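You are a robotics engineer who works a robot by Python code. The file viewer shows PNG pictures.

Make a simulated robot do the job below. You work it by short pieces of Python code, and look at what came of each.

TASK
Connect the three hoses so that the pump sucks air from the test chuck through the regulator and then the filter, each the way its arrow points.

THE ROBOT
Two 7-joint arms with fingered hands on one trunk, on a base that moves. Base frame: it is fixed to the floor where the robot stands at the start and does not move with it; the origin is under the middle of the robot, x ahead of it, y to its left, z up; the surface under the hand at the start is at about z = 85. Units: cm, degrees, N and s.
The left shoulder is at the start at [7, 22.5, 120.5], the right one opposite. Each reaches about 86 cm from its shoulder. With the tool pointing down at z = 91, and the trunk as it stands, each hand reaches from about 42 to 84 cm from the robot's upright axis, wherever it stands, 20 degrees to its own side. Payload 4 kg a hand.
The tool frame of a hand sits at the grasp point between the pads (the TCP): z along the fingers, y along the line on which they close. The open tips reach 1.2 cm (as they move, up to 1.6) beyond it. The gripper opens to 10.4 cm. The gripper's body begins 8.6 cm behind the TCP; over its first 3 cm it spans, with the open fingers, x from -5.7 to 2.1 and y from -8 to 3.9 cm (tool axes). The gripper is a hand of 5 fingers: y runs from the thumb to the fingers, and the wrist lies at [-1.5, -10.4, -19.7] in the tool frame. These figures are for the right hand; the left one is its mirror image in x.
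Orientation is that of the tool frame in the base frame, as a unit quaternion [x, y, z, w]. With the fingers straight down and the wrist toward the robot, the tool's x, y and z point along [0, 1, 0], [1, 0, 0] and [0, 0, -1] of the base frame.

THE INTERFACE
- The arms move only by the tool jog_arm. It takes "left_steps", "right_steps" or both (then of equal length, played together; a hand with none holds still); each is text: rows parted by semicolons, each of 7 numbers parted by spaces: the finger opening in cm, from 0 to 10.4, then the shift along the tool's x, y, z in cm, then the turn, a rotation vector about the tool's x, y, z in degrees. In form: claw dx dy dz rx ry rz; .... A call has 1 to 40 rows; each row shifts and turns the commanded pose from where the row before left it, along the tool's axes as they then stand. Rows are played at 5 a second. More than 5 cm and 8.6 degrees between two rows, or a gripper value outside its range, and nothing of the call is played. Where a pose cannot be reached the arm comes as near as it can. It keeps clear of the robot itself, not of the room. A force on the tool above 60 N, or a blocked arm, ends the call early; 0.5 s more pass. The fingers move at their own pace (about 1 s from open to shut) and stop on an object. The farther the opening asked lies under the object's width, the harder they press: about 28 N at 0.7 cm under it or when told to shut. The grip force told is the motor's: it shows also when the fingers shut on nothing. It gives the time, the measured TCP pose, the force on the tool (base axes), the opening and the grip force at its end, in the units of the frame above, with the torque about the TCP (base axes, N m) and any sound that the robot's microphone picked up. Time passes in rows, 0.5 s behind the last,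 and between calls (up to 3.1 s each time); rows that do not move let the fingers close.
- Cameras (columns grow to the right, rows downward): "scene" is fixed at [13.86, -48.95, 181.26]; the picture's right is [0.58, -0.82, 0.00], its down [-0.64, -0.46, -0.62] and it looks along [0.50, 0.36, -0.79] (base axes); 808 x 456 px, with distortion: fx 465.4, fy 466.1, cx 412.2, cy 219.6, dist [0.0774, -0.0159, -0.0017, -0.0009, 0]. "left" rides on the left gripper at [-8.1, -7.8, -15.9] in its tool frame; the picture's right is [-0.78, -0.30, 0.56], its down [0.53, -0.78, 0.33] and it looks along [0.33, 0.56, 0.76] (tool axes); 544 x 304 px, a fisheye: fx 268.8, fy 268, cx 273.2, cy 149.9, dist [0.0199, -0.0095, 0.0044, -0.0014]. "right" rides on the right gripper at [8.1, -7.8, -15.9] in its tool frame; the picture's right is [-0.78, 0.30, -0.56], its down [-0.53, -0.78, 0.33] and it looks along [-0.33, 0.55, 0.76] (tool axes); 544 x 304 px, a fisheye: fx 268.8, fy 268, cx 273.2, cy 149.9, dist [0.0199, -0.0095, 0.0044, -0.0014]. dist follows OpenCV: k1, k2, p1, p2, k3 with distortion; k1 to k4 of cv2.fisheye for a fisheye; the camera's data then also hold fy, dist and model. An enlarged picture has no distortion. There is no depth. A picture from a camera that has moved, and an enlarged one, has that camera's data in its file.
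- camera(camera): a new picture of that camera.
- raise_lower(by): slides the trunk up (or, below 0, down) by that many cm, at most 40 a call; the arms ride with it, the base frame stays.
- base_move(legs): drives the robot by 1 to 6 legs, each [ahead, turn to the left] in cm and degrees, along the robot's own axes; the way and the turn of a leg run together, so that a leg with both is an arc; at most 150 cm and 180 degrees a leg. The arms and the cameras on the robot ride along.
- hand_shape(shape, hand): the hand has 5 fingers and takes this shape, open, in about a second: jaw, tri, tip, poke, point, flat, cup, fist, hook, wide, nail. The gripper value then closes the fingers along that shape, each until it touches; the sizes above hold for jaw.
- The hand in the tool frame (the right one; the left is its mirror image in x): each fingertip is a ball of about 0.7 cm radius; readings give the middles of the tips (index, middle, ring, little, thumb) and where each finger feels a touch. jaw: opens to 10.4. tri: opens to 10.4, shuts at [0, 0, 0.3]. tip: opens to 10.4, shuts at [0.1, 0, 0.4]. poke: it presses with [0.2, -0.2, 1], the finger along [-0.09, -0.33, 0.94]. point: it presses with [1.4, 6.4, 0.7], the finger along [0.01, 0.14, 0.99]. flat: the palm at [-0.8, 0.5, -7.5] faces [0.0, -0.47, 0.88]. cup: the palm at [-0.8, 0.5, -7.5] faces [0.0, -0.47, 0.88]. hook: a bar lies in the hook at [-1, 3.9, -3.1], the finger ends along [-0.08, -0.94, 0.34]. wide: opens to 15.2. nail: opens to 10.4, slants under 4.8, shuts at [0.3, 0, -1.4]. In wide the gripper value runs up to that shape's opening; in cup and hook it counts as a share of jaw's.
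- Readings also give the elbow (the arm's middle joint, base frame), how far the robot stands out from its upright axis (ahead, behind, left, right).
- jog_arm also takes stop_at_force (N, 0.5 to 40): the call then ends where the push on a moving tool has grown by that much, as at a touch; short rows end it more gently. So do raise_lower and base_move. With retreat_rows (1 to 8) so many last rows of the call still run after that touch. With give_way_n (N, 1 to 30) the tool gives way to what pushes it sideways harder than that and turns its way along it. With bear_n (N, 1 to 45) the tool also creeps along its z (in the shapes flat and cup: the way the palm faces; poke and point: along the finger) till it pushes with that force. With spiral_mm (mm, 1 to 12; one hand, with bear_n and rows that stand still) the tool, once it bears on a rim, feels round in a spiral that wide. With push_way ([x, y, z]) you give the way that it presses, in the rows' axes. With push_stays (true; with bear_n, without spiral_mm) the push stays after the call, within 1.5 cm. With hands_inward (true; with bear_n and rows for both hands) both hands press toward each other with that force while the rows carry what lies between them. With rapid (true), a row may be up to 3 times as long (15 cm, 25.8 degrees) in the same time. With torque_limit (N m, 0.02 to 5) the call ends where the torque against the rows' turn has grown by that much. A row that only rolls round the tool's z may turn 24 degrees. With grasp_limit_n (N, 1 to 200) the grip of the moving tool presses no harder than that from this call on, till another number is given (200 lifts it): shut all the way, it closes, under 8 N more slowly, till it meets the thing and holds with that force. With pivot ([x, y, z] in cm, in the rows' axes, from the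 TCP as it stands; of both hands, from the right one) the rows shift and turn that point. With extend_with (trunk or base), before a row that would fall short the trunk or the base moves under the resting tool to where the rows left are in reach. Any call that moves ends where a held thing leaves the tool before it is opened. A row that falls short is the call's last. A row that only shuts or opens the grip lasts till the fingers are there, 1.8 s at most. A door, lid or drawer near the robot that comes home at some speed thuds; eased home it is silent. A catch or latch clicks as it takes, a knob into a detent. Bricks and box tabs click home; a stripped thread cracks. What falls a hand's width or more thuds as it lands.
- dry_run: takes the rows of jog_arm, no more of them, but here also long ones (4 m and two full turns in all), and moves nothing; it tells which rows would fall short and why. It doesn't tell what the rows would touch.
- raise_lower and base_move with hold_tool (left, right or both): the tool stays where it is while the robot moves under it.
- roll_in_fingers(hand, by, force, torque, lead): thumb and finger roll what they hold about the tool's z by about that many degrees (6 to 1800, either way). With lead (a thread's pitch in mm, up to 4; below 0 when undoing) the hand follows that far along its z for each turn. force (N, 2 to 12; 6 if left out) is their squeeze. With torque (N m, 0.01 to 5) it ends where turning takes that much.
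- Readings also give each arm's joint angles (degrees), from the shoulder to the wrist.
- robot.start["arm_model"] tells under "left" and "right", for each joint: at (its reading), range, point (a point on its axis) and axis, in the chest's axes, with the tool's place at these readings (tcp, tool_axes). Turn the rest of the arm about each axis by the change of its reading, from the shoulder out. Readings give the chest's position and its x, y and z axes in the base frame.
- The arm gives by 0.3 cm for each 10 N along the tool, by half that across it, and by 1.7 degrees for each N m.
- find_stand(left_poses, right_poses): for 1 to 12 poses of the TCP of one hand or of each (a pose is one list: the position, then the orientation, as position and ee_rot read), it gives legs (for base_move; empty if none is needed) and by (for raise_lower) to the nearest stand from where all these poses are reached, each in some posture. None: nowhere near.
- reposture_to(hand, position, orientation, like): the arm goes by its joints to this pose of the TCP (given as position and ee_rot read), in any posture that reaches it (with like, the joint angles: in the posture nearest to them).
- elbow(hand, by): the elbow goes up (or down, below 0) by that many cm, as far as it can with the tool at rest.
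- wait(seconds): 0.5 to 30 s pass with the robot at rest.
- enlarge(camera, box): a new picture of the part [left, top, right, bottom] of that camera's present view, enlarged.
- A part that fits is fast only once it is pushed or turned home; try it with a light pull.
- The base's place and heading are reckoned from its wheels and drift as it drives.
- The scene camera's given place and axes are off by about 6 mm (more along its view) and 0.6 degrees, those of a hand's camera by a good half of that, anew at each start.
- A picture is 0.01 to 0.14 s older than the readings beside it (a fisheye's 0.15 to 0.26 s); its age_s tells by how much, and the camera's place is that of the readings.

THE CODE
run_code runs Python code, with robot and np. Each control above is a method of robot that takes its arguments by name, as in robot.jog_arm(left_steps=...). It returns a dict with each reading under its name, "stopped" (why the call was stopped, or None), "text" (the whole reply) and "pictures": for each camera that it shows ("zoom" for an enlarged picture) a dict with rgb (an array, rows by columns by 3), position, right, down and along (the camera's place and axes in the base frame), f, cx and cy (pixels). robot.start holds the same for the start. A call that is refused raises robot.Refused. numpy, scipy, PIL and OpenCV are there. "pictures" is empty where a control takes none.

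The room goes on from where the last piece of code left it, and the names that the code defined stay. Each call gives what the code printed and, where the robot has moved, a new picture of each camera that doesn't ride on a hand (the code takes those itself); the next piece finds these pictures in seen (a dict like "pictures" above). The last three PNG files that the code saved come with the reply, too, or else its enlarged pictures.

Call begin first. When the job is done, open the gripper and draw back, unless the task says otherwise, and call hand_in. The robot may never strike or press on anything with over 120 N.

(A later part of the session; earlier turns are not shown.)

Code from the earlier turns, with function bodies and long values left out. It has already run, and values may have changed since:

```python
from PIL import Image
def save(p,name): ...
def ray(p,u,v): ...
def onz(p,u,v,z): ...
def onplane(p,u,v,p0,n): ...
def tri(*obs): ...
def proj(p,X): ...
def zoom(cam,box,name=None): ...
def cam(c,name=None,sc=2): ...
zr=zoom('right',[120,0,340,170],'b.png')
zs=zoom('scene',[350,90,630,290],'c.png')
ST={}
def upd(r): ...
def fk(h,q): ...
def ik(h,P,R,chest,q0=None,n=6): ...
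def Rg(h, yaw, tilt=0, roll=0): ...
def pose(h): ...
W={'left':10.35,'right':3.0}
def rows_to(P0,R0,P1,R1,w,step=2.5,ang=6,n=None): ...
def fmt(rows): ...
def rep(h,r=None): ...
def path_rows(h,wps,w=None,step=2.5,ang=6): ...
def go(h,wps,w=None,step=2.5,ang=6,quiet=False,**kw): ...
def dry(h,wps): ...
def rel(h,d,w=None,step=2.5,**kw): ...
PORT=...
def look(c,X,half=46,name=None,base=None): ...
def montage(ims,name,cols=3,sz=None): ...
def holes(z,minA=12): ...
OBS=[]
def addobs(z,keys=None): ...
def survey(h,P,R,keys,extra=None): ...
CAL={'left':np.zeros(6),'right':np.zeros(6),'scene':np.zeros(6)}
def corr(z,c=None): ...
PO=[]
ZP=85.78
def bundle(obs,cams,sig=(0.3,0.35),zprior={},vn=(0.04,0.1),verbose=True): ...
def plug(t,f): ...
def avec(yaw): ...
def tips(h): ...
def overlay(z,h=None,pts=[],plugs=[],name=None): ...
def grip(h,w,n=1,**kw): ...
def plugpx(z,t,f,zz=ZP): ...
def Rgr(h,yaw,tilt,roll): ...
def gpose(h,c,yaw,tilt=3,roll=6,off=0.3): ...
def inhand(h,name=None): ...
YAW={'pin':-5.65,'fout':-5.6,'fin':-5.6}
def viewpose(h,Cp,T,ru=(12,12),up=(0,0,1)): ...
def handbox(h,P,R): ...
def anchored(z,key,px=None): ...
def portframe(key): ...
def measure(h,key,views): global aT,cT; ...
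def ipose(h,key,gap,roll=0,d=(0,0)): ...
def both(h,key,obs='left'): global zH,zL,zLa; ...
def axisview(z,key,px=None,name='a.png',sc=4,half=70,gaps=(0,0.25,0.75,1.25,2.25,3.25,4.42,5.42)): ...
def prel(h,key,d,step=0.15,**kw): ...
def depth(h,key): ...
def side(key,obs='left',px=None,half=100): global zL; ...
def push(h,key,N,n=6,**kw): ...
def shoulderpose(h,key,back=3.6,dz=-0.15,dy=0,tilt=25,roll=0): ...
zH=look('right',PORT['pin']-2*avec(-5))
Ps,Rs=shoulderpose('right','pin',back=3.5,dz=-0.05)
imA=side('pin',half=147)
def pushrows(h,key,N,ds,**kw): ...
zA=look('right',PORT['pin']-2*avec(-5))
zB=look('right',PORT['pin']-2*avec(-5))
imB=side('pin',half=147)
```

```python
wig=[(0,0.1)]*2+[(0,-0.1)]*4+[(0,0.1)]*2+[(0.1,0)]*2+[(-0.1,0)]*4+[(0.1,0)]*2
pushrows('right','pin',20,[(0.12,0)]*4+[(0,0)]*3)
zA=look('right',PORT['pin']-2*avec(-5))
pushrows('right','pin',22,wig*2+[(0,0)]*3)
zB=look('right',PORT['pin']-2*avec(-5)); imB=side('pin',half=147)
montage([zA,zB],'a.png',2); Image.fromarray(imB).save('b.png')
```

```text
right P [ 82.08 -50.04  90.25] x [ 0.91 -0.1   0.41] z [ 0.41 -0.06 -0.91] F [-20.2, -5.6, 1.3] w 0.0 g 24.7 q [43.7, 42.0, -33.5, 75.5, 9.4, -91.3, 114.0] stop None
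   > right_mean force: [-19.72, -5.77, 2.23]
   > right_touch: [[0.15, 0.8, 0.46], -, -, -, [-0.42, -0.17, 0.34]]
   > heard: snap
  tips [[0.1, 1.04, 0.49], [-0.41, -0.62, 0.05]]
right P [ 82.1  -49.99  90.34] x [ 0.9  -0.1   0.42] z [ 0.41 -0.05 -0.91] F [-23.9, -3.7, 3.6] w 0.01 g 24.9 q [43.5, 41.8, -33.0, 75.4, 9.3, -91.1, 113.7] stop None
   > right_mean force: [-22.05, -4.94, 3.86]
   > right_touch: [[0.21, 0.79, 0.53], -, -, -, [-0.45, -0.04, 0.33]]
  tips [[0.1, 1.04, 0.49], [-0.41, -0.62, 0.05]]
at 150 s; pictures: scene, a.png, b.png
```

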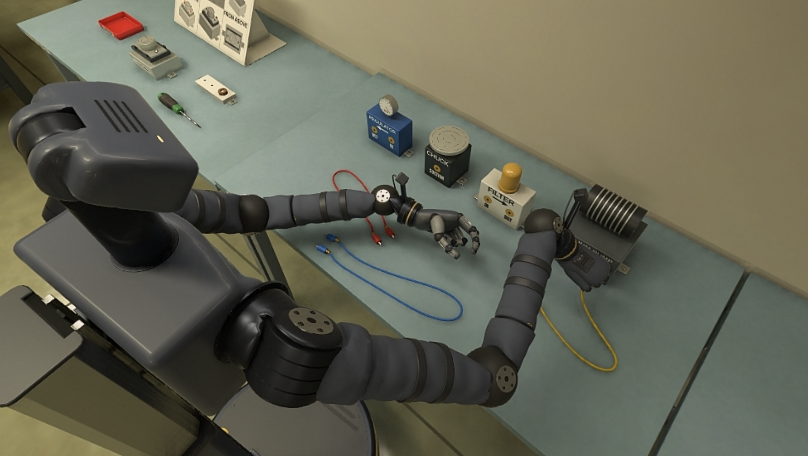

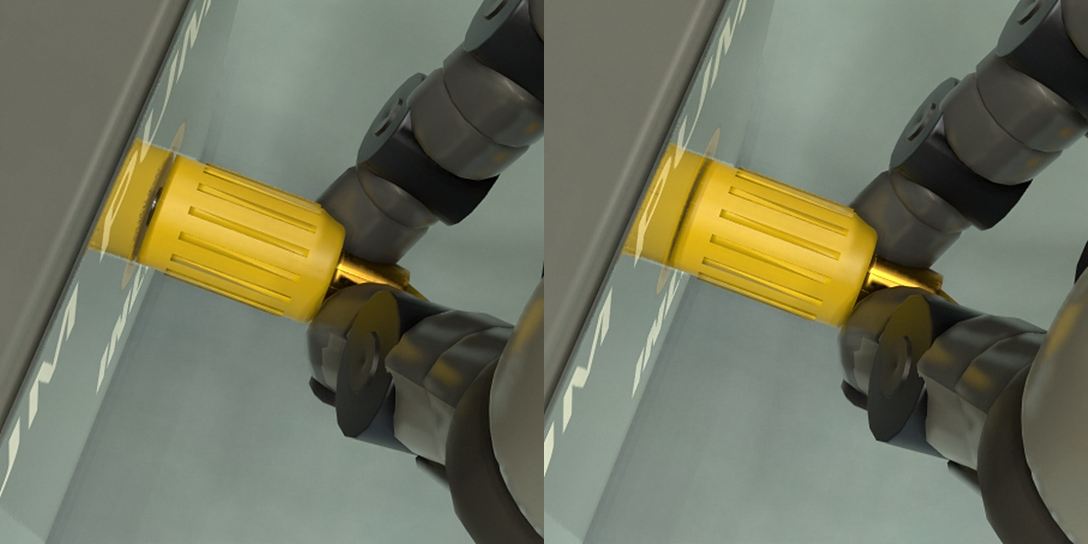

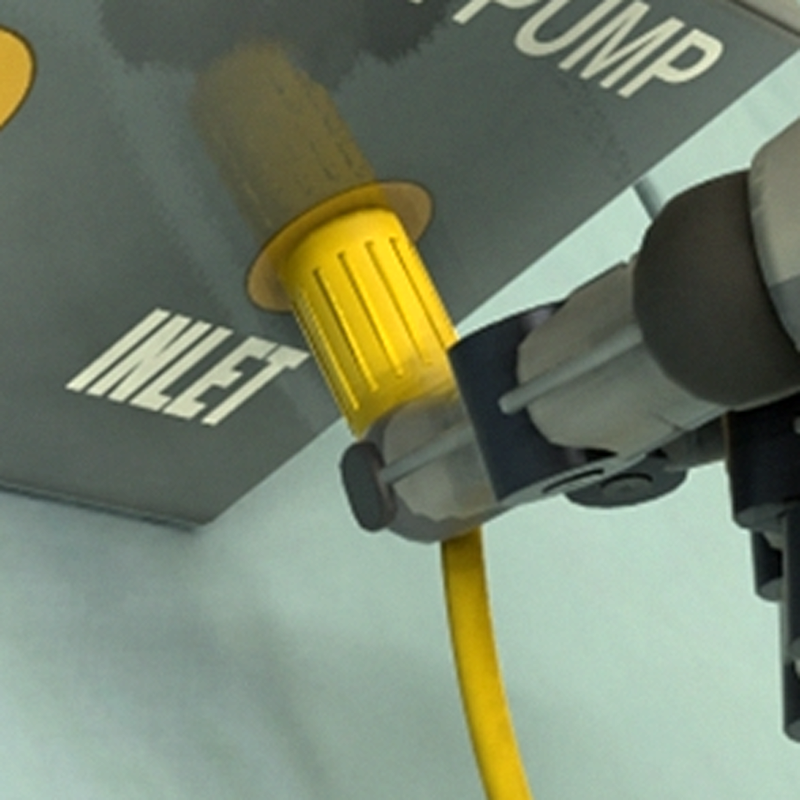

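```python
def unload(h,key,pull=3.0):
    B=portframe(key)
    for i in range(12):
        r=upd(robot.wait(seconds=0.5)); F=B.T@np.array(r[h+'_mean force']); 
        print('  F',F,'g',r[h+'_grip_force'])
        if F[0]>pull*0.7 or (F[0]>-0.7 and i>5): break
        d=np.clip((F-np.array([pull,0,0]))*0.035,-0.35,0.35)
        prel(h,key,d,step=0.2,quiet=True,grasp_limit_n=12)
unload('right','pin')
zA=look('right',PORT['pin']-2*avec(-5))
prel('right','pin',(0.08,0,0),quiet=True)
grip('right',3.2)
prel('right','pin',(-0.5,0,4),step=1)
zB=look('right',PORT['pin']-2*avec(-5))
montage([zA,zB],'a.png',2)
```

```text
F [-22.56  -6.57   3.89] g 24.6
  F [-20.64  -4.07   1.93] g 12.2
  F [-16.62  -3.84   1.57] g 11.8
  F [-9.27 -2.38  0.58] g 11.7
  F [-5.1  -2.01  0.1 ] g 11.9
  F [ 0.2  -2.38  0.45] g 12.2
  F [ 2.   -1.99 -0.42] g 11.8
right P [ 81.48 -50.15  90.49] x [ 0.9  -0.09  0.42] z [ 0.42 -0.04 -0.91] F [-0.4, -0.8, -0.1] w 3.28 g 0.1 q [40.9, 43.9, -31.6, 79.6, 10.2, -91.1, 113.9] stop None
   > right_mean force: [1.34, -0.68, -0.19]
   tips [[-0.06, 2.23, 0.43], [-0.91, -0.41, -4.72], [-2.47, -0.65, -5.61], [-3.78, -0.8, -6.2], [-0.04, -2.42, 0.21]]
right P [ 80.98 -49.83  94.38] x [ 0.9  -0.09  0.42] z [ 0.42 -0.04 -0.91] F [0.2, -0.1, 0.3] w 3.3 g 0.0 q [43.0, 45.2, -30.0, 83.5, 11.5, -96.1, 111.5] stop None
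at 160 s; pictures: scene, a.png
```

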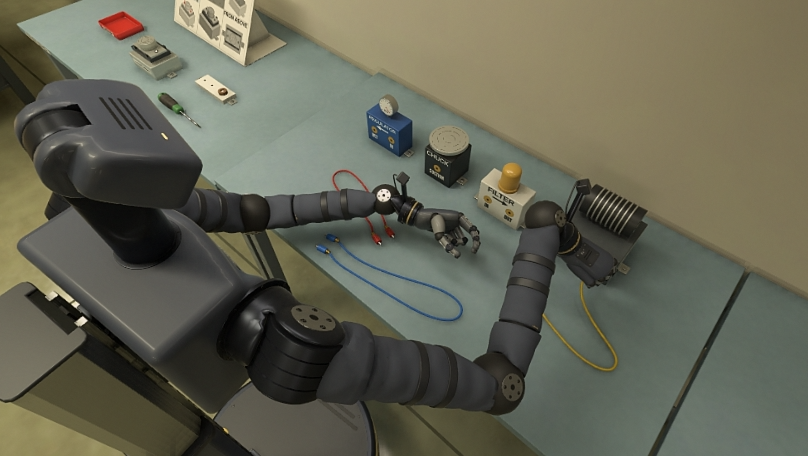

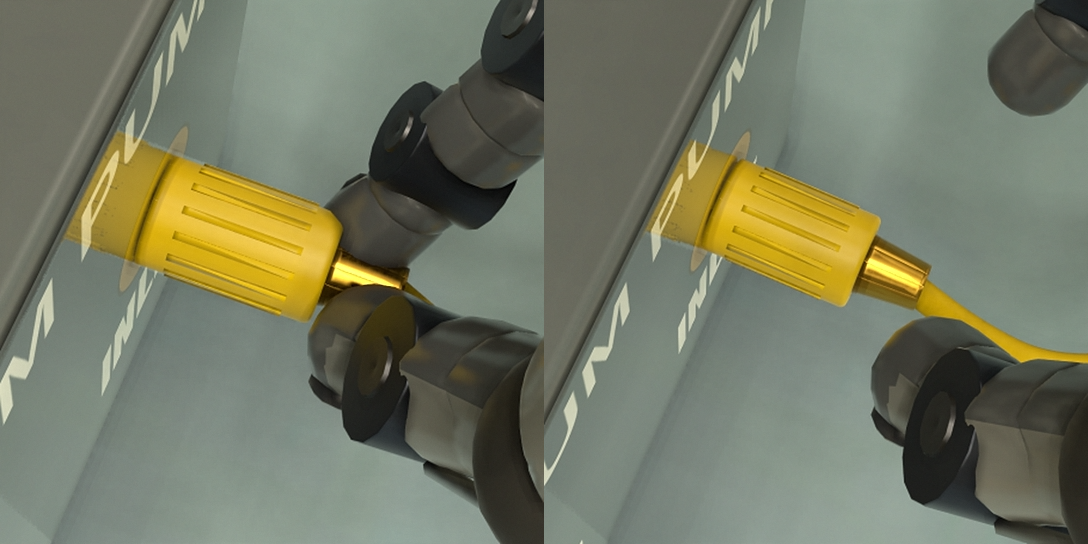

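```python
Pv,Rv=viewpose('left',(72,11,106),(85.5,-27,90),ru=(0,13))
print(Pv,handbox('left',Pv,Rv))
dry('left',[(Pv,Rv)])
go('left',[(Pv,Rv)],step=2.5,ang=7)
go('right',[((76,-49,97),None),((70.5,-46,92),Rgr('right',70,3,2))],step=2,ang=6)
upd(robot.hand_shape(shape='tri',hand='right')); grip('right',2.6,n=4,grasp_limit_n=200)
p=cam('right','a.png'); z=look('right',(70.5,-44.5,ZP),base=p,name='b.png')
zL=look('left',PORT['fout'],name='c.png'); addobs(zL)
```

```text
[71.03 -5.17 95.19] (array([64.18, -9.87, 88.42]), array([83.7 , 10.15, 99.91]), 'wrist', array([70.92, 17.05, 97.31]))
every row is in reach
left fingertips at the last pose, as now bent (base frame): [[72.7, -6.7, 95.7], [72.6, -6.5, 94.0], [72.7, 0.4, 93.4], [72.7, 1.2, 92.5], [68.7, -4.5, 95.4]]
left P [71.03 -5.17 95.17] x [-0.06  0.16 -0.99] z [-0.46 -0.88 -0.11] F [0.3, 0.0, 0.1] w 2.99 g 0.0 q [34.8, 21.8, -42.2, 80.9, -70.2, 48.6, -162.0] stop None
right P [ 70.44 -46.    92.08] x [0.34 0.94 0.05] z [ 0.05  0.04 -1.  ] F [-0.4, 0.2, -0.3] w 3.29 g 0.2 q [21.4, 77.4, -29.1, 106.5, 49.1, -57.4, 51.9] stop None
right P [ 70.45 -45.97  92.09] x [0.34 0.94 0.05] z [ 0.05  0.04 -1.  ] F [0.1, -0.2, 0.0] w 2.59 g 0.1 q [21.4, 77.3, -29.1, 106.5, 49.1, -57.4, 52.1] stop None
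   > right_mean force: [0.06, -0.03, -0.01]
   tips [[0.88, 2.13, 0.38], [-0.94, 2.03, 0.43], [-2.47, -0.65, -5.61], [-3.58, -0.8, -6.14], [0.03, -2.11, 0.35]]
at 170 s; pictures: scene, a.png, b.png, c.png
```

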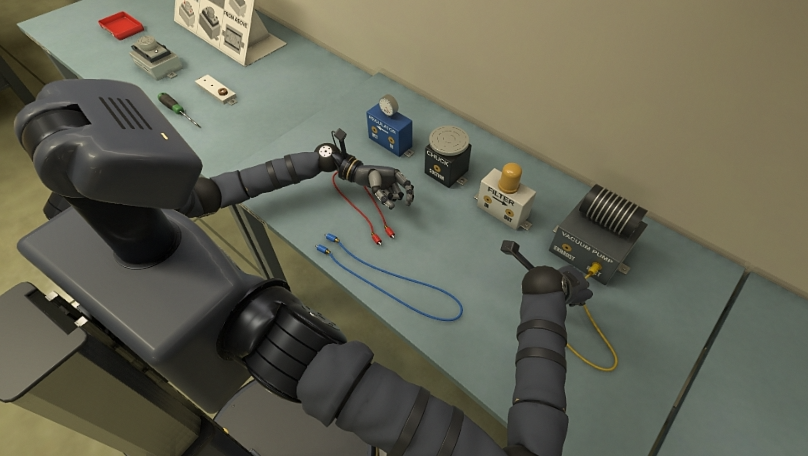

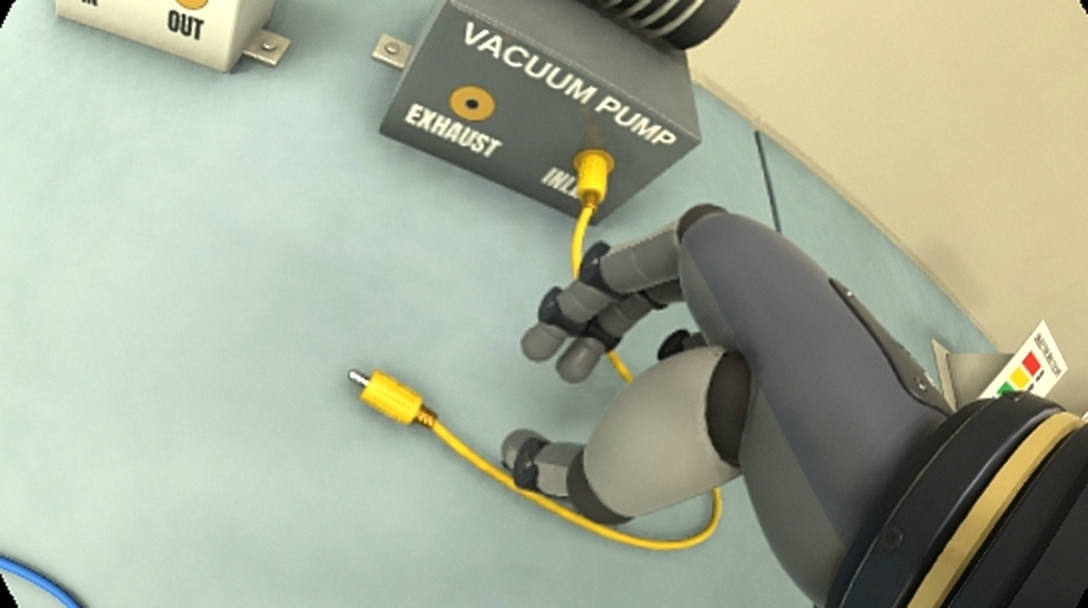

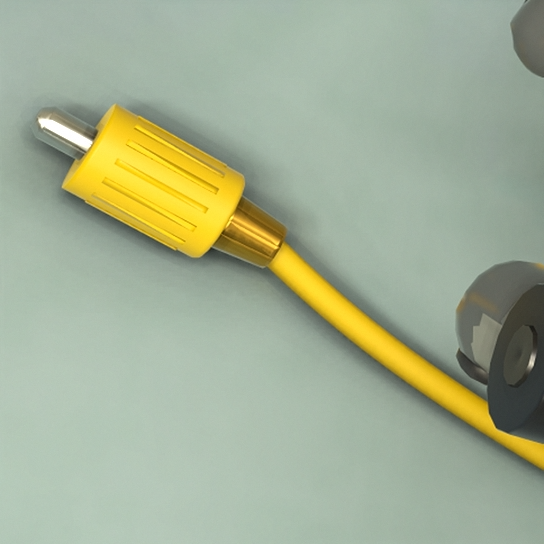

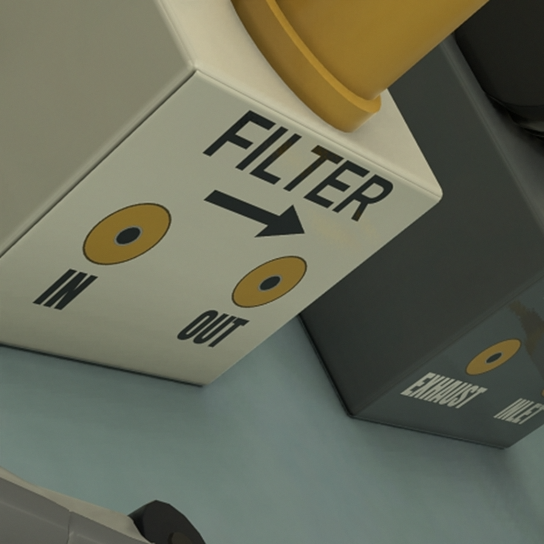

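```python
c2,yaw2=plugpx(z,(50,124),(276,247))
for P,yaw,t in [((76,-35,96),70,10),((74,-31,96),25,25)]:
    p,o=survey('right',np.array(P),Rg('right',yaw,t),['fin','fout'])
C,X=bundle(OBS+PO,['right','left'],zprior={k:ZP for k in ['y1t','y1f','y2t','y2f']},vn=(0.07,0.1))
CAL.update(C)
for k in X:
    if k in PORT: PORT[k]=X[k]
d=PORT['fin']-PORT['fout']; print(np.degrees(np.arctan2(-d[0],d[1])))
Pg,Rgp=gpose('right',c2,yaw2,tilt=3,roll=2,off=0.3)
go('right',[(Pg+[0,0,7],Rgp),(Pg+[0,0,2.3],Rgp)],w=2.6)
upd(robot.wait(seconds=0.5))
z=look('right',c2); overlay(z,'right',plugs=[(c2,avec(yaw2))],name='a.png');
```

```text
plug [ 71.31 -42.01  85.78] 68.8 len 4.08
rms cm 0.01447388086017197 chi2 37.75956205783685 dof 74
right [-0.34 -0.12  0.04 -0.21  0.25  0.18] [0.11 0.1  0.14 0.15 0.18 0.17]
left [ 0.03  0.11  0.05 -0.02  0.06 -0.06] [0.23 0.21 0.29 0.25 0.28 0.32]
fin [ 87.99 -20.52  90.  ] [0.15 0.11 0.18]
fout [ 87.29 -27.09  90.02] [0.14 0.1  0.19]
pexh [ 85.68 -42.91  89.98] [0.09 0.08 0.08]
pin [ 84.91 -50.48  89.96] [0.09 0.08 0.08]
y1f [ 74.02 -47.54  85.8 ] [0.07 0.07 0.04]
y1t [ 75.1  -43.56  85.79] [0.07 0.07 0.04]
y2f [ 70.08 -46.48  85.76] [0.08 0.08 0.04]
y2t [ 71.2  -42.5   85.77] [0.08 0.08 0.04]
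-6.062043266508709
right P [ 71.11 -42.24  88.3 ] x [0.35 0.93 0.06] z [ 0.05  0.04 -1.  ] F [0.1, 0.6, -0.8] w 2.59 g 0.1 q [21.7, 69.9, -32.0, 107.6, 39.3, -60.8, 57.9] stop None
at 177 s; pictures: scene, a.png
```

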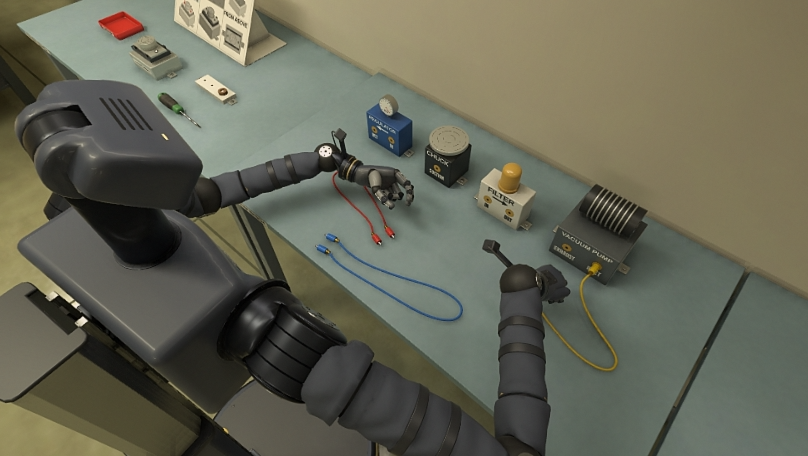

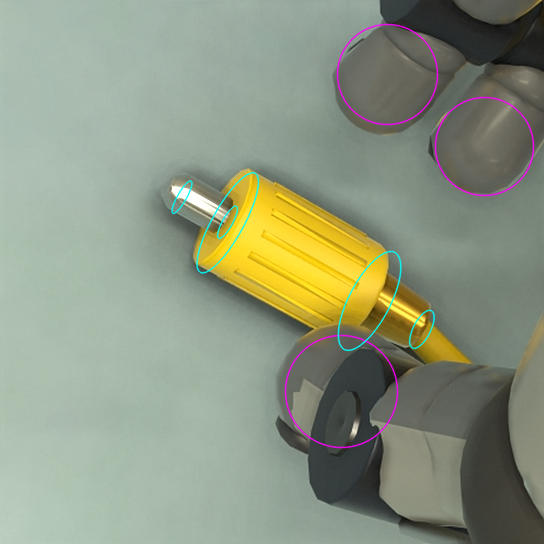

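```python
def pick(h,c,Pg,Rgp):
    go(h,[(Pg+[0,0,0.8],Rgp)],step=0.5,stop_at_force=3,quiet=True)
    go(h,[(Pg+[0,0,-0.15],Rgp)],step=0.12,stop_at_force=2.5)
    zA=inhand(h)
    grip(h,0,n=4,grasp_limit_n=3,bear_n=3)
    grip(h,0,n=4,grasp_limit_n=8,bear_n=3)
    zB=inhand(h)
    rel(h,(0,0,2),step=0.4); print(ST[h+'_fingertips'])
    zC=inhand(h)
    montage([zA,zB,zC],'a.png',3)
    return zC
zC=pick('right',c2,Pg,Rgp)
```

```text
right P [ 71.14 -42.3   86.23] x [0.37 0.93 0.05] z [ 0.04  0.03 -1.  ] F [-0.4, -0.2, 0.3] w 2.59 g 0.0 q [20.7, 68.0, -32.9, 105.9, 36.8, -60.1, 58.5] stop stopped in row 9 (right hand): the force on the tool changed by as much as was asked; the commanded pose now lies on the row's line, as far along as the tool got
   > right_touch: [-, -, -, -, [0.46, -2.36, 1.16]]
   > stopped in row 9 (right hand): the force on the tool changed by as much as was asked; the commanded pose now lies on the row's line, as far along as the tool got
right P [ 71.15 -42.31  86.23] x [0.37 0.93 0.05] z [ 0.05  0.04 -1.  ] F [0.2, -0.5, 2.7] w 0.94 g 3.0 q [20.6, 68.0, -32.8, 105.9, 36.7, -60.0, 58.5] stop None
   > right_mean force: [-0.36, -0.09, 2.99]
   > right_touch: [[0.86, 0.58, 0.55], [-0.61, 0.78, 0.36], -, -, [0.09, -1.09, 0.6]]
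   tips [[0.9, 1.2, 0.43], [-0.82, 1.29, 0.39], [-2.47, -0.61, -6.09], [-3.65, -0.62, -6.64], [-0.01, -1.39, 0.21]]
right P [ 71.14 -42.33  86.22] x [0.37 0.93 0.05] z [ 0.05  0.04 -1.  ] F [-0.1, 0.0, 2.8] w 0.83 g 8.1 q [20.6, 68.0, -32.8, 105.9, 36.7, -59.9, 58.5] stop None
   > right_mean force: [-0.53, -0.32, 2.76]
   > right_touch: [[0.82, 0.63, 0.5], [-0.57, 0.81, 0.44], -, -, [-0.05, -0.92, 0.52]]
   tips [[0.96, 1.03, 0.4], [-0.76, 1.18, 0.42], [-2.48, -0.39, -6.48], [-3.67, -0.51, -6.97], [-0.04, -1.25, 0.29]]
right P [ 71.03 -42.29  88.06] x [0.37 0.93 0.05] z [ 0.05  0.04 -1.  ] F [0.3, -0.1, -0.7] w 0.8 g 8.0 q [21.7, 69.2, -31.9, 107.5, 38.7, -61.9, 58.1] stop None
   > right_touch: [[0.8, 0.59, 0.52], [-0.51, 0.77, 0.44], -, -, [0.07, -0.76, 0.33]]
[[0.96, 1.03, 0.4], [-0.76, 1.18, 0.42], [-2.65, -0.44, -6.44], [-3.67, -0.51, -6.97], [-0.04, -1.25, 0.29]]
at 185 s; pictures: scene, a.png
```

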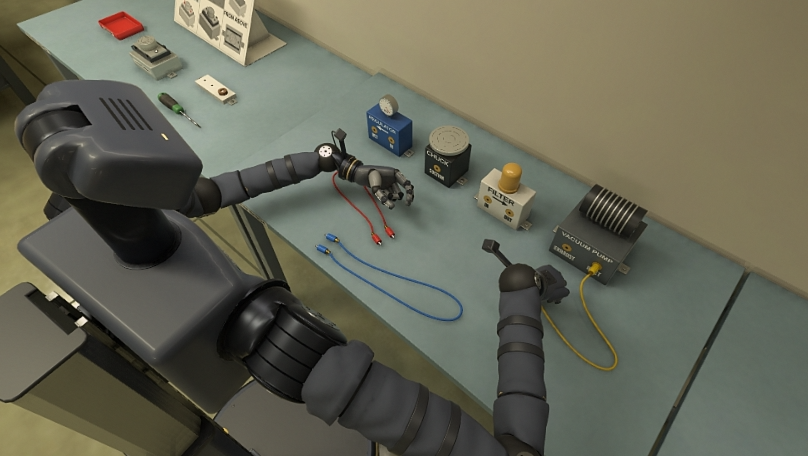

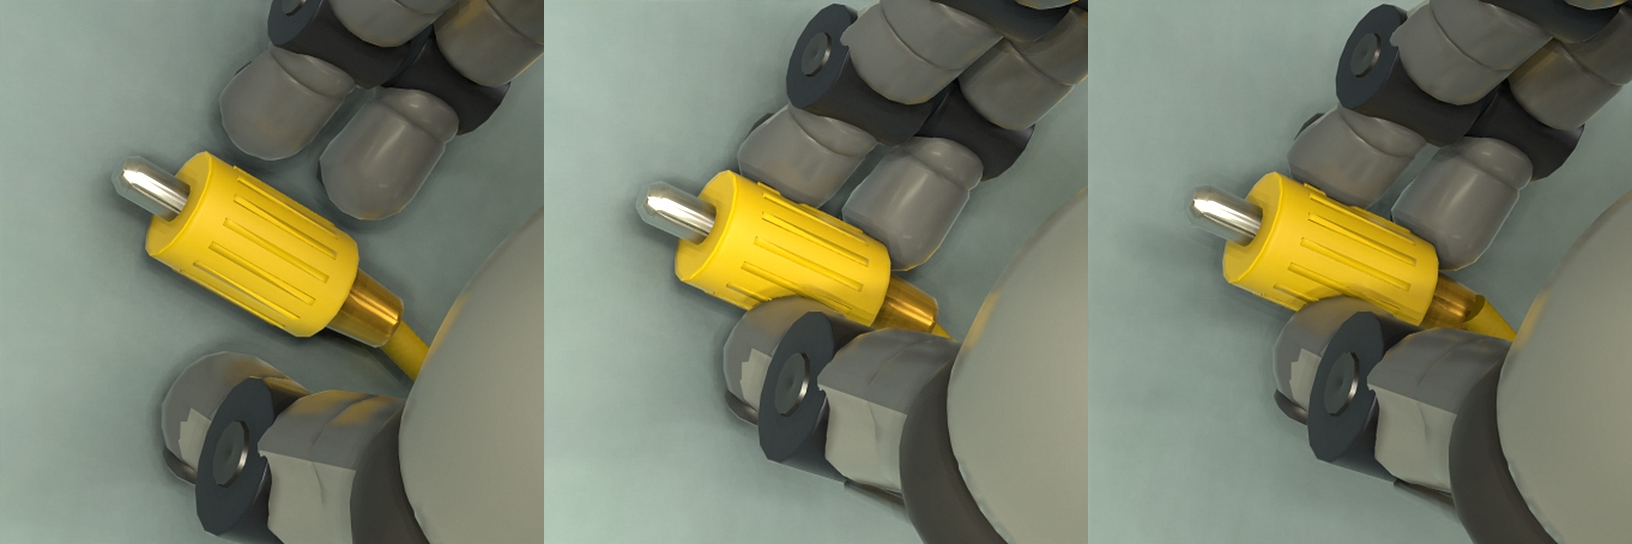

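```python
print('bowl top',tri((zr,268,135),(zs,456,178)))
YAW['fout']=YAW['fin']=-6.0
aT=np.array([0.99,-0.12,0.04]); aT/=np.linalg.norm(aT); cT=np.array([0.37,-0.15,0.65])
ROLL=10
P,R=pose('right'); Pi,Ri=ipose('right','fout',3,ROLL)
wp=[(P+[0,0,2.5],None),(Pi+[-2,0,0.5],Ri),(Pi,None)]
dry('right',wp+[ipose('right','fout',-1,ROLL)])
print(ik('right',*ipose('right','fout',-1,ROLL),np.array(ST['chest position']),q0=ST['right_joint angles'],n=1),ST['left_position'])
go('right',wp,step=1.2,ang=4)
both('right','fout')
```

```text
bowl top (array([ 93.72, -22.61,  98.28]), array([0.44, 0.44]))
every row is in reach
right fingertips at the last pose, as now bent (base frame): [[86.2, -28.2, 90.2], [84.6, -27.9, 90.1], [82.7, -27.1, 97.1], [81.7, -26.8, 97.6], [85.9, -25.7, 90.7]]
[(np.float64(0.0), array([  70.,   16.,  -58.,   45.,   34., -108.,  121.]), 7, array([ 56., -30., 111.]))] [71.02, -5.18, 95.17]
right P [ 81.68 -26.49  90.76] x [ 0.97 -0.22  0.02] z [ 0.06  0.16 -0.99] F [-0.5, 0.0, 0.7] w 0.8 g 7.8 q [69.1, 24.7, -65.7, 62.5, 45.3, -112.2, 131.3] stop None
   > right_touch: [[0.8, 0.64, 0.58], [-0.62, 0.75, 0.52], -, -, [0.11, -0.83, 0.39]]
pred L [[287. 312.]
 [350. 439.]] pred H [[124. 209.]
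 [396. 324.]]
at 191 s; pictures: scene, a.png, b.png
```

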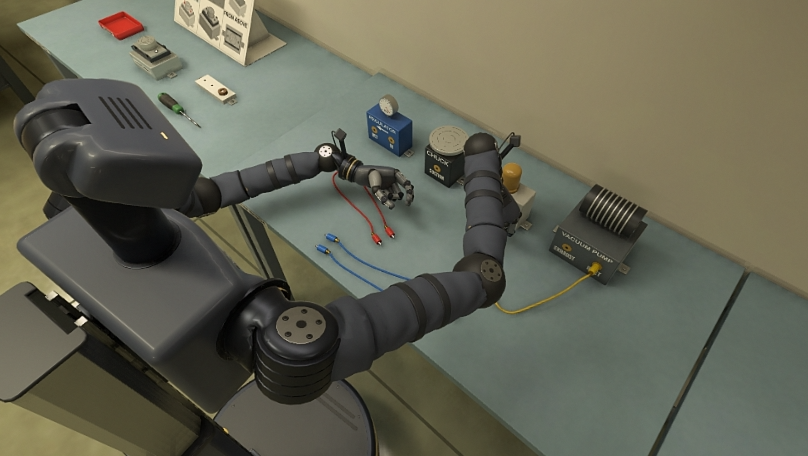

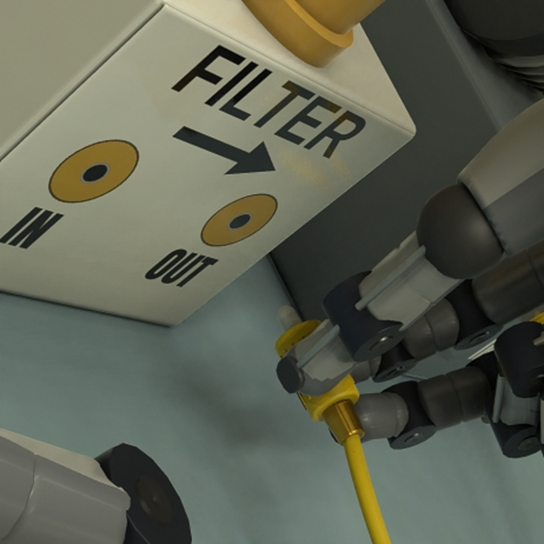

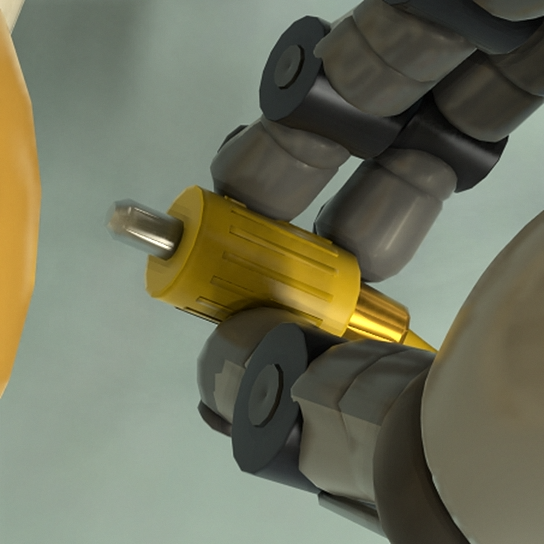

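```python
zLa=anchored(zL,'fout'); 
measure('right','fout',[(zLa,(286,314),(349,437)),(corr(zH),(125,219),(400,333))])
go('right',[ipose('right','fout',2.5,ROLL)],step=0.5,ang=3,quiet=True)
go('right',[ipose('right','fout',0.8,ROLL)],step=0.5,ang=3,stop_at_force=3); depth('right','fout')
upd(robot.wait(seconds=0.5))
zL=look('left',PORT['fout']-2*avec(-6)); print(holes(zL))
za,im=axisview(zL,'fout',half=100); zH=inhand('right','b.png')
```

```text
anchor shift cm [-0.01  0.  ]
tip apex rel port (in,left,up) [-3.05  0.32  0.13] res [0.02 0.02] [0.04 0.04] len 4.1 yaw err -0.4 pitch -1.2
in tool c [ 0.28 -0.26  0.64] a [ 0.99 -0.11  0.06]
right P [ 83.83 -27.05  90.62] x [ 0.98 -0.22  0.04] z [ 0.08  0.16 -0.98] F [0.0, -0.3, -0.5] w 0.92 g 7.6 q [70.7, 22.2, -66.1, 55.7, 43.6, -108.5, 127.9] stop None
   > right_touch: [[0.93, 0.58, 0.5], [-0.48, 0.74, 0.5], -, -, [0.11, -0.82, 0.35]]
   apex rel port [-0.85  0.01  0.03] F [ 0.03 -0.3  -0.5 ] tips [[0.96, 1.03, 0.4], [-0.98, 1.03, 0.41], [0.11, -1.28, 0.3]]
[(array([ 94.43, 172.75]), (18.656497955322266, 33.28936767578125), (49.1423225402832, 92.51779174804688))]
anchor shift cm [-4.18 -1.39]
crop origin 18 119 scale 4
at 194 s; pictures: scene, a.png, b.png
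```

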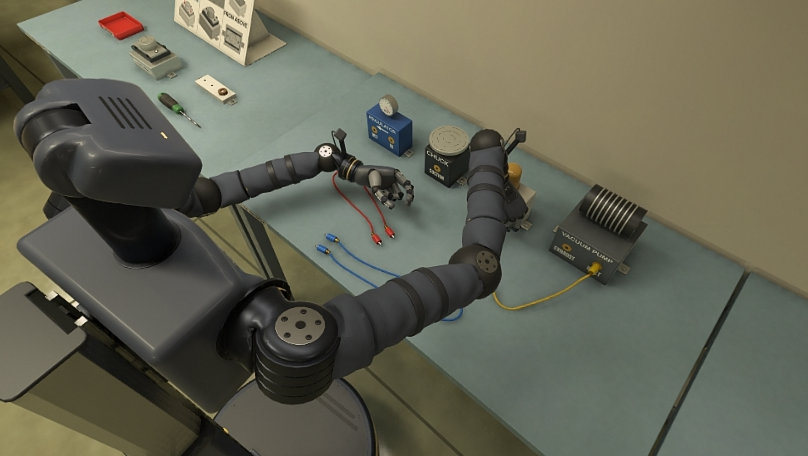

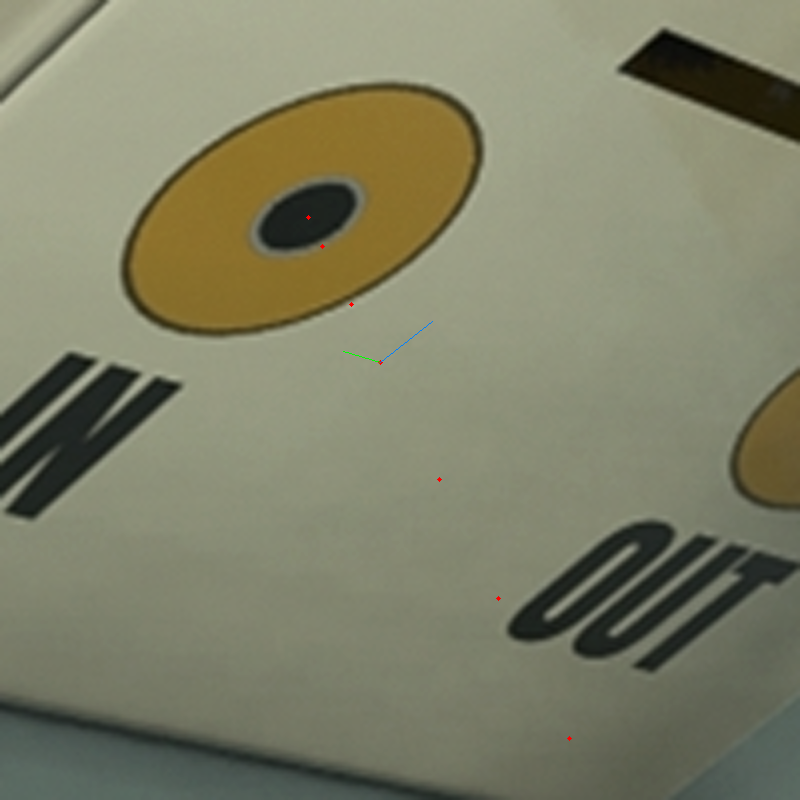

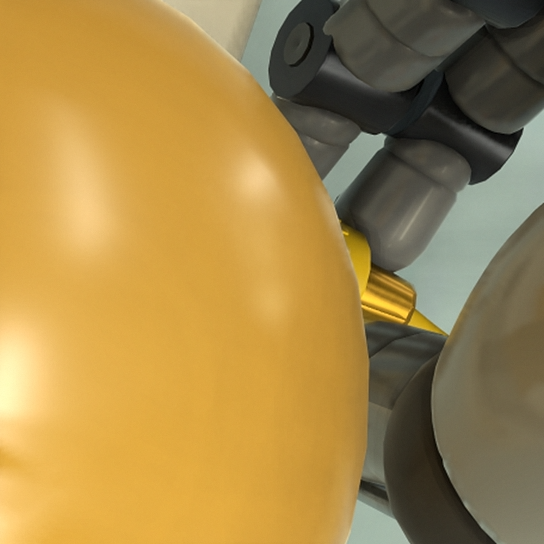

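```python
def anchored(z,key,px=None):
    zc=corr(z)
    if px is None:
        best=None
        for k in [key]+[k for k in PORT if k!=key]:
            pr=proj(zc,PORT[k])[0]; sc=np.dot(PORT[k]-zc['position'],zc['along'])/z['f']
            for c,_,_ in holes(z):
                if sc>0 and np.linalg.norm(c-pr)*sc<1.0 and best is None: best=(k,c-pr,sc)
        if best is None: print('no anchor'); return zc
        k,d,sc=best
    else:
        k=key; d=np.array(px,float)-proj(zc,PORT[key])[0]; sc=np.dot(PORT[k]-zc['position'],zc['along'])/z['f']
    print('anchor',k,d*sc); zc['cx']+=d[0]; zc['cy']+=d[1]; return zc
za,im=axisview(zL,'fout',half=100)
```

```text
anchor fin [-0.02 -0.02]
crop origin 163 167 scale 4
at 194 s; pictures: a.png
```

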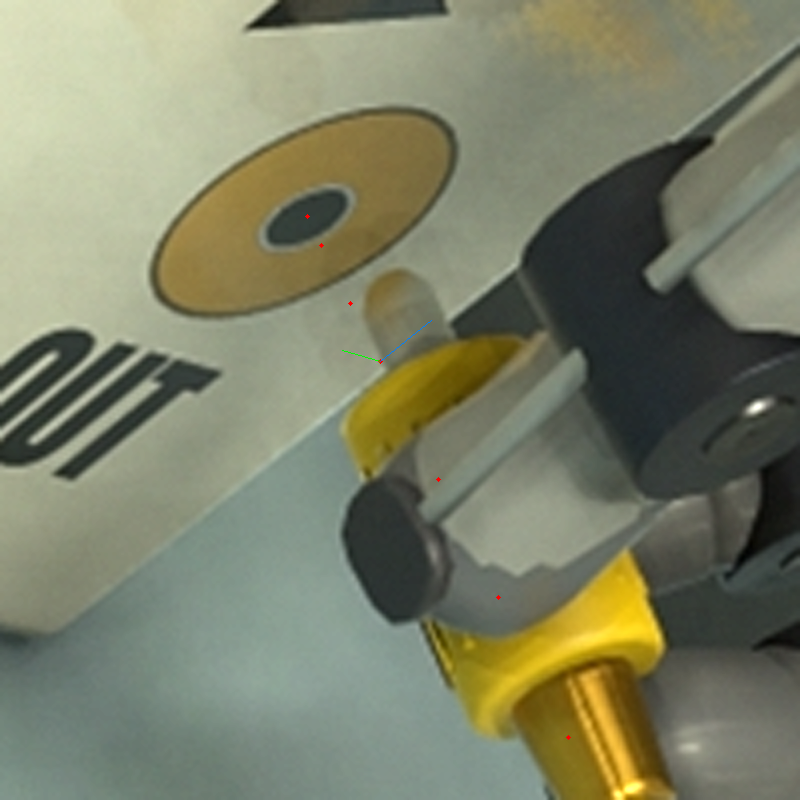

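```python
def sv(key,obs='left'):
    global zL
    upd(robot.wait(seconds=0.5)); zL=look(obs,PORT[key]-2*avec(YAW[key]),half=46 if obs!='scene' else 67); return axisview(zL,key,half=100,name=None)[1]
prel('right','fout',(0.4,0.08,-0.27)); depth('right','fout')
im1=sv('fout'); Image.fromarray(im1).save('a.png')
```

```text
right P [ 84.31 -27.06  90.32] x [ 0.98 -0.22  0.04] z [ 0.08  0.16 -0.98] F [1.3, 0.4, -1.5] w 0.92 g 8.0 q [70.9, 21.4, -66.2, 53.8, 43.3, -107.6, 127.3] stop None
   > right_touch: [[0.89, 0.58, 0.49], [-0.62, 0.74, 0.5], -, -, [0.1, -0.73, 0.39]]
   apex rel port [-0.36  0.05 -0.26] F [ 1.25  0.53 -1.5 ] tips [[0.96, 1.03, 0.4], [-0.98, 1.03, 0.41], [0.11, -1.28, 0.3]]
anchor fin [-0.   -0.01]
crop origin 163 167 scale 4
at 195 s; pictures: scene, a.png
```

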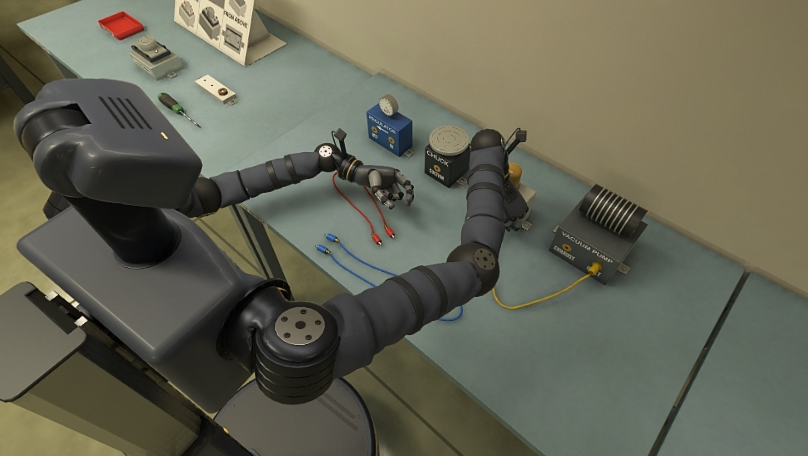

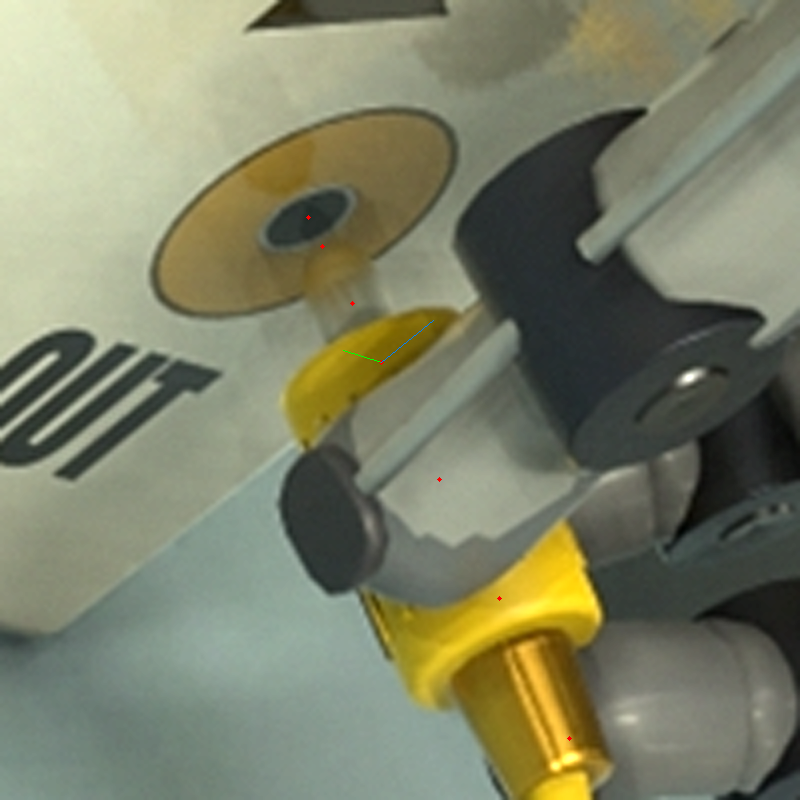

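```python
prel('right','fout',(1.0,0,0),step=0.1,stop_at_force=3.5); depth('right','fout')
im1=sv('fout'); Image.fromarray(im1).save('a.png')
```

```text
right P [ 84.74 -27.24  90.34] x [ 0.98 -0.22  0.04] z [ 0.08  0.16 -0.98] F [-1.0, -1.2, -0.1] w 0.76 g 8.2 q [71.5, 20.2, -66.3, 50.9, 42.9, -106.5, 126.1] stop stopped in row 10 (right hand): the force on the tool changed by as much as was asked; the commanded pose now lies on the row's line, as far along as the tool got
   > right_touch: [[0.82, 0.59, 0.47], [-0.62, 0.7, 0.5], -, -, [0.07, -0.83, 0.51]]
   > stopped in row 10 (right hand): the force on the tool changed by as much as was asked; the commanded pose now lies on the row's line, as far along as the tool got
   apex rel port [ 0.08 -0.08 -0.24] F [-0.87 -1.3  -0.1 ] tips [[0.88, 1.02, 0.44], [-0.98, 1.03, 0.41], [0.02, -1.34, 0.27]]
anchor fin [ 0.01 -0.01]
crop origin 162 167 scale 4
at 198 s; pictures: scene, a.png
```

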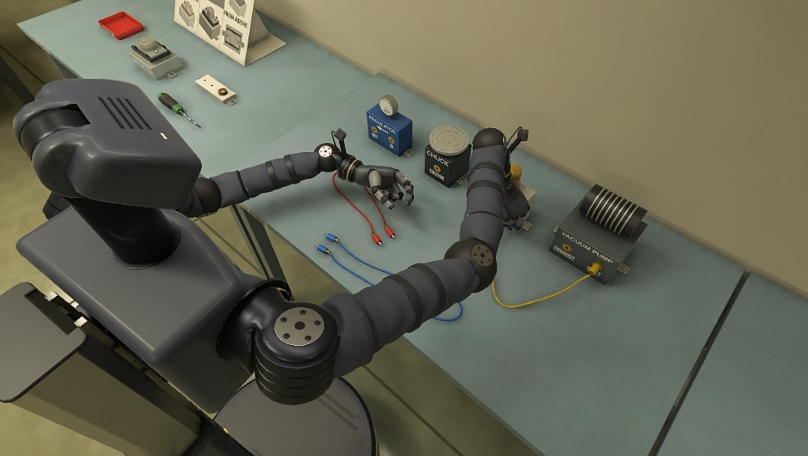

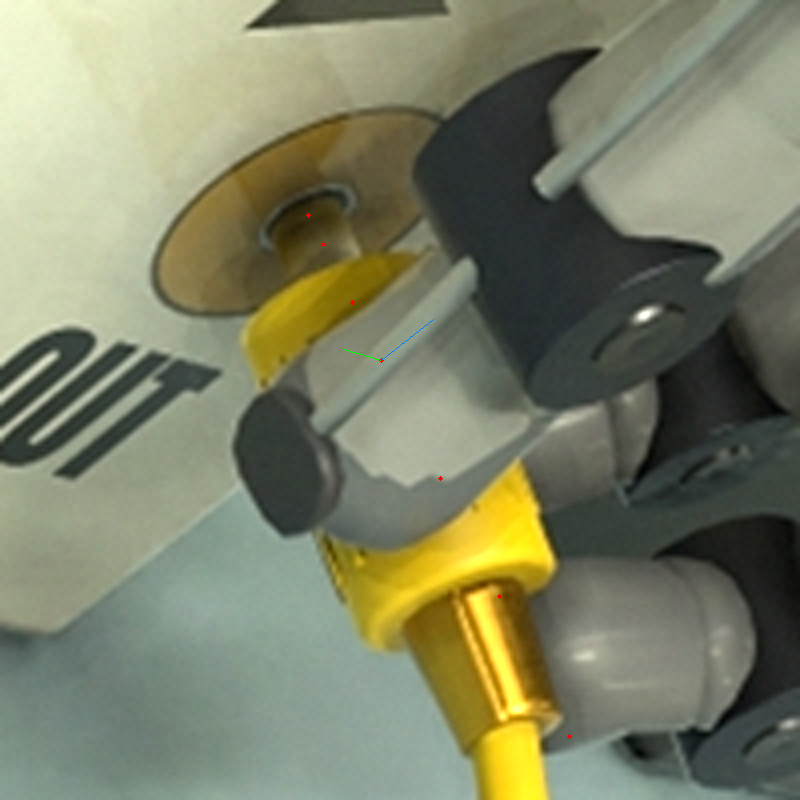

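```python
wig2=[(0,0.07)]*2+[(0,-0.07)]*4+[(0,0.07)]*2+[(0.07,0)]*2+[(-0.07,0)]*4+[(0.07,0)]*2
pushrows('right','fout',6,[(0,0.07)]*3+[(0,0)]*4,grasp_limit_n=14); depth('right','fout')
im1=sv('fout')
pushrows('right','fout',8,wig2+[(0,0)]*2,grasp_limit_n=15); depth('right','fout')
im2=sv('fout'); montage([im1,im2],'a.png',2)
```

```text
right P [ 84.87 -27.14  90.61] x [ 0.97 -0.22  0.04] z [ 0.08  0.16 -0.98] F [-5.5, -1.8, -1.8] w 0.76 g 14.0 q [71.8, 19.8, -66.3, 50.1, 42.8, -106.6, 125.6] stop None
   > right_mean force: [-5.07, -0.97, -0.84]
   > right_touch: [[0.86, 0.52, 0.5], [-0.57, 0.76, 0.55], -, -, [0.05, -0.79, 0.56]]
  tips [[0.95, 1.02, 0.32], [0.02, -1.34, 0.27]]
   apex rel port [0.2  0.03 0.02] F [-5.28 -2.37 -1.8 ] tips [[0.95, 1.02, 0.32], [-0.98, 1.03, 0.41], [0.02, -1.34, 0.27]]
anchor fin [-0.08  0.02]
crop origin 160 166 scale 4
right P [ 85.15 -27.12  90.45] x [ 0.98 -0.22  0.04] z [ 0.08  0.17 -0.98] F [-8.4, -1.3, -1.1] w 0.74 g 15.1 q [71.9, 19.5, -66.0, 49.2, 42.7, -106.2, 125.2] stop None
   > right_mean force: [-8.0, -0.52, -0.71]
   > right_touch: [[0.8, 0.66, 0.54], [-0.6, 0.85, 0.48], -, -, [0.06, -0.84, 0.5]]
  tips [[0.95, 1.02, 0.32], [-0.06, -1.19, 0.4]]
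   apex rel port [ 0.47  0.09 -0.14] F [-8.22 -2.17 -1.1 ] tips [[0.95, 1.02, 0.32], [-0.98, 1.03, 0.41], [-0.06, -1.19, 0.4]]
anchor fin [0.   0.02]
crop origin 164 172 scale 4
at 205 s; pictures: scene, a.png
```

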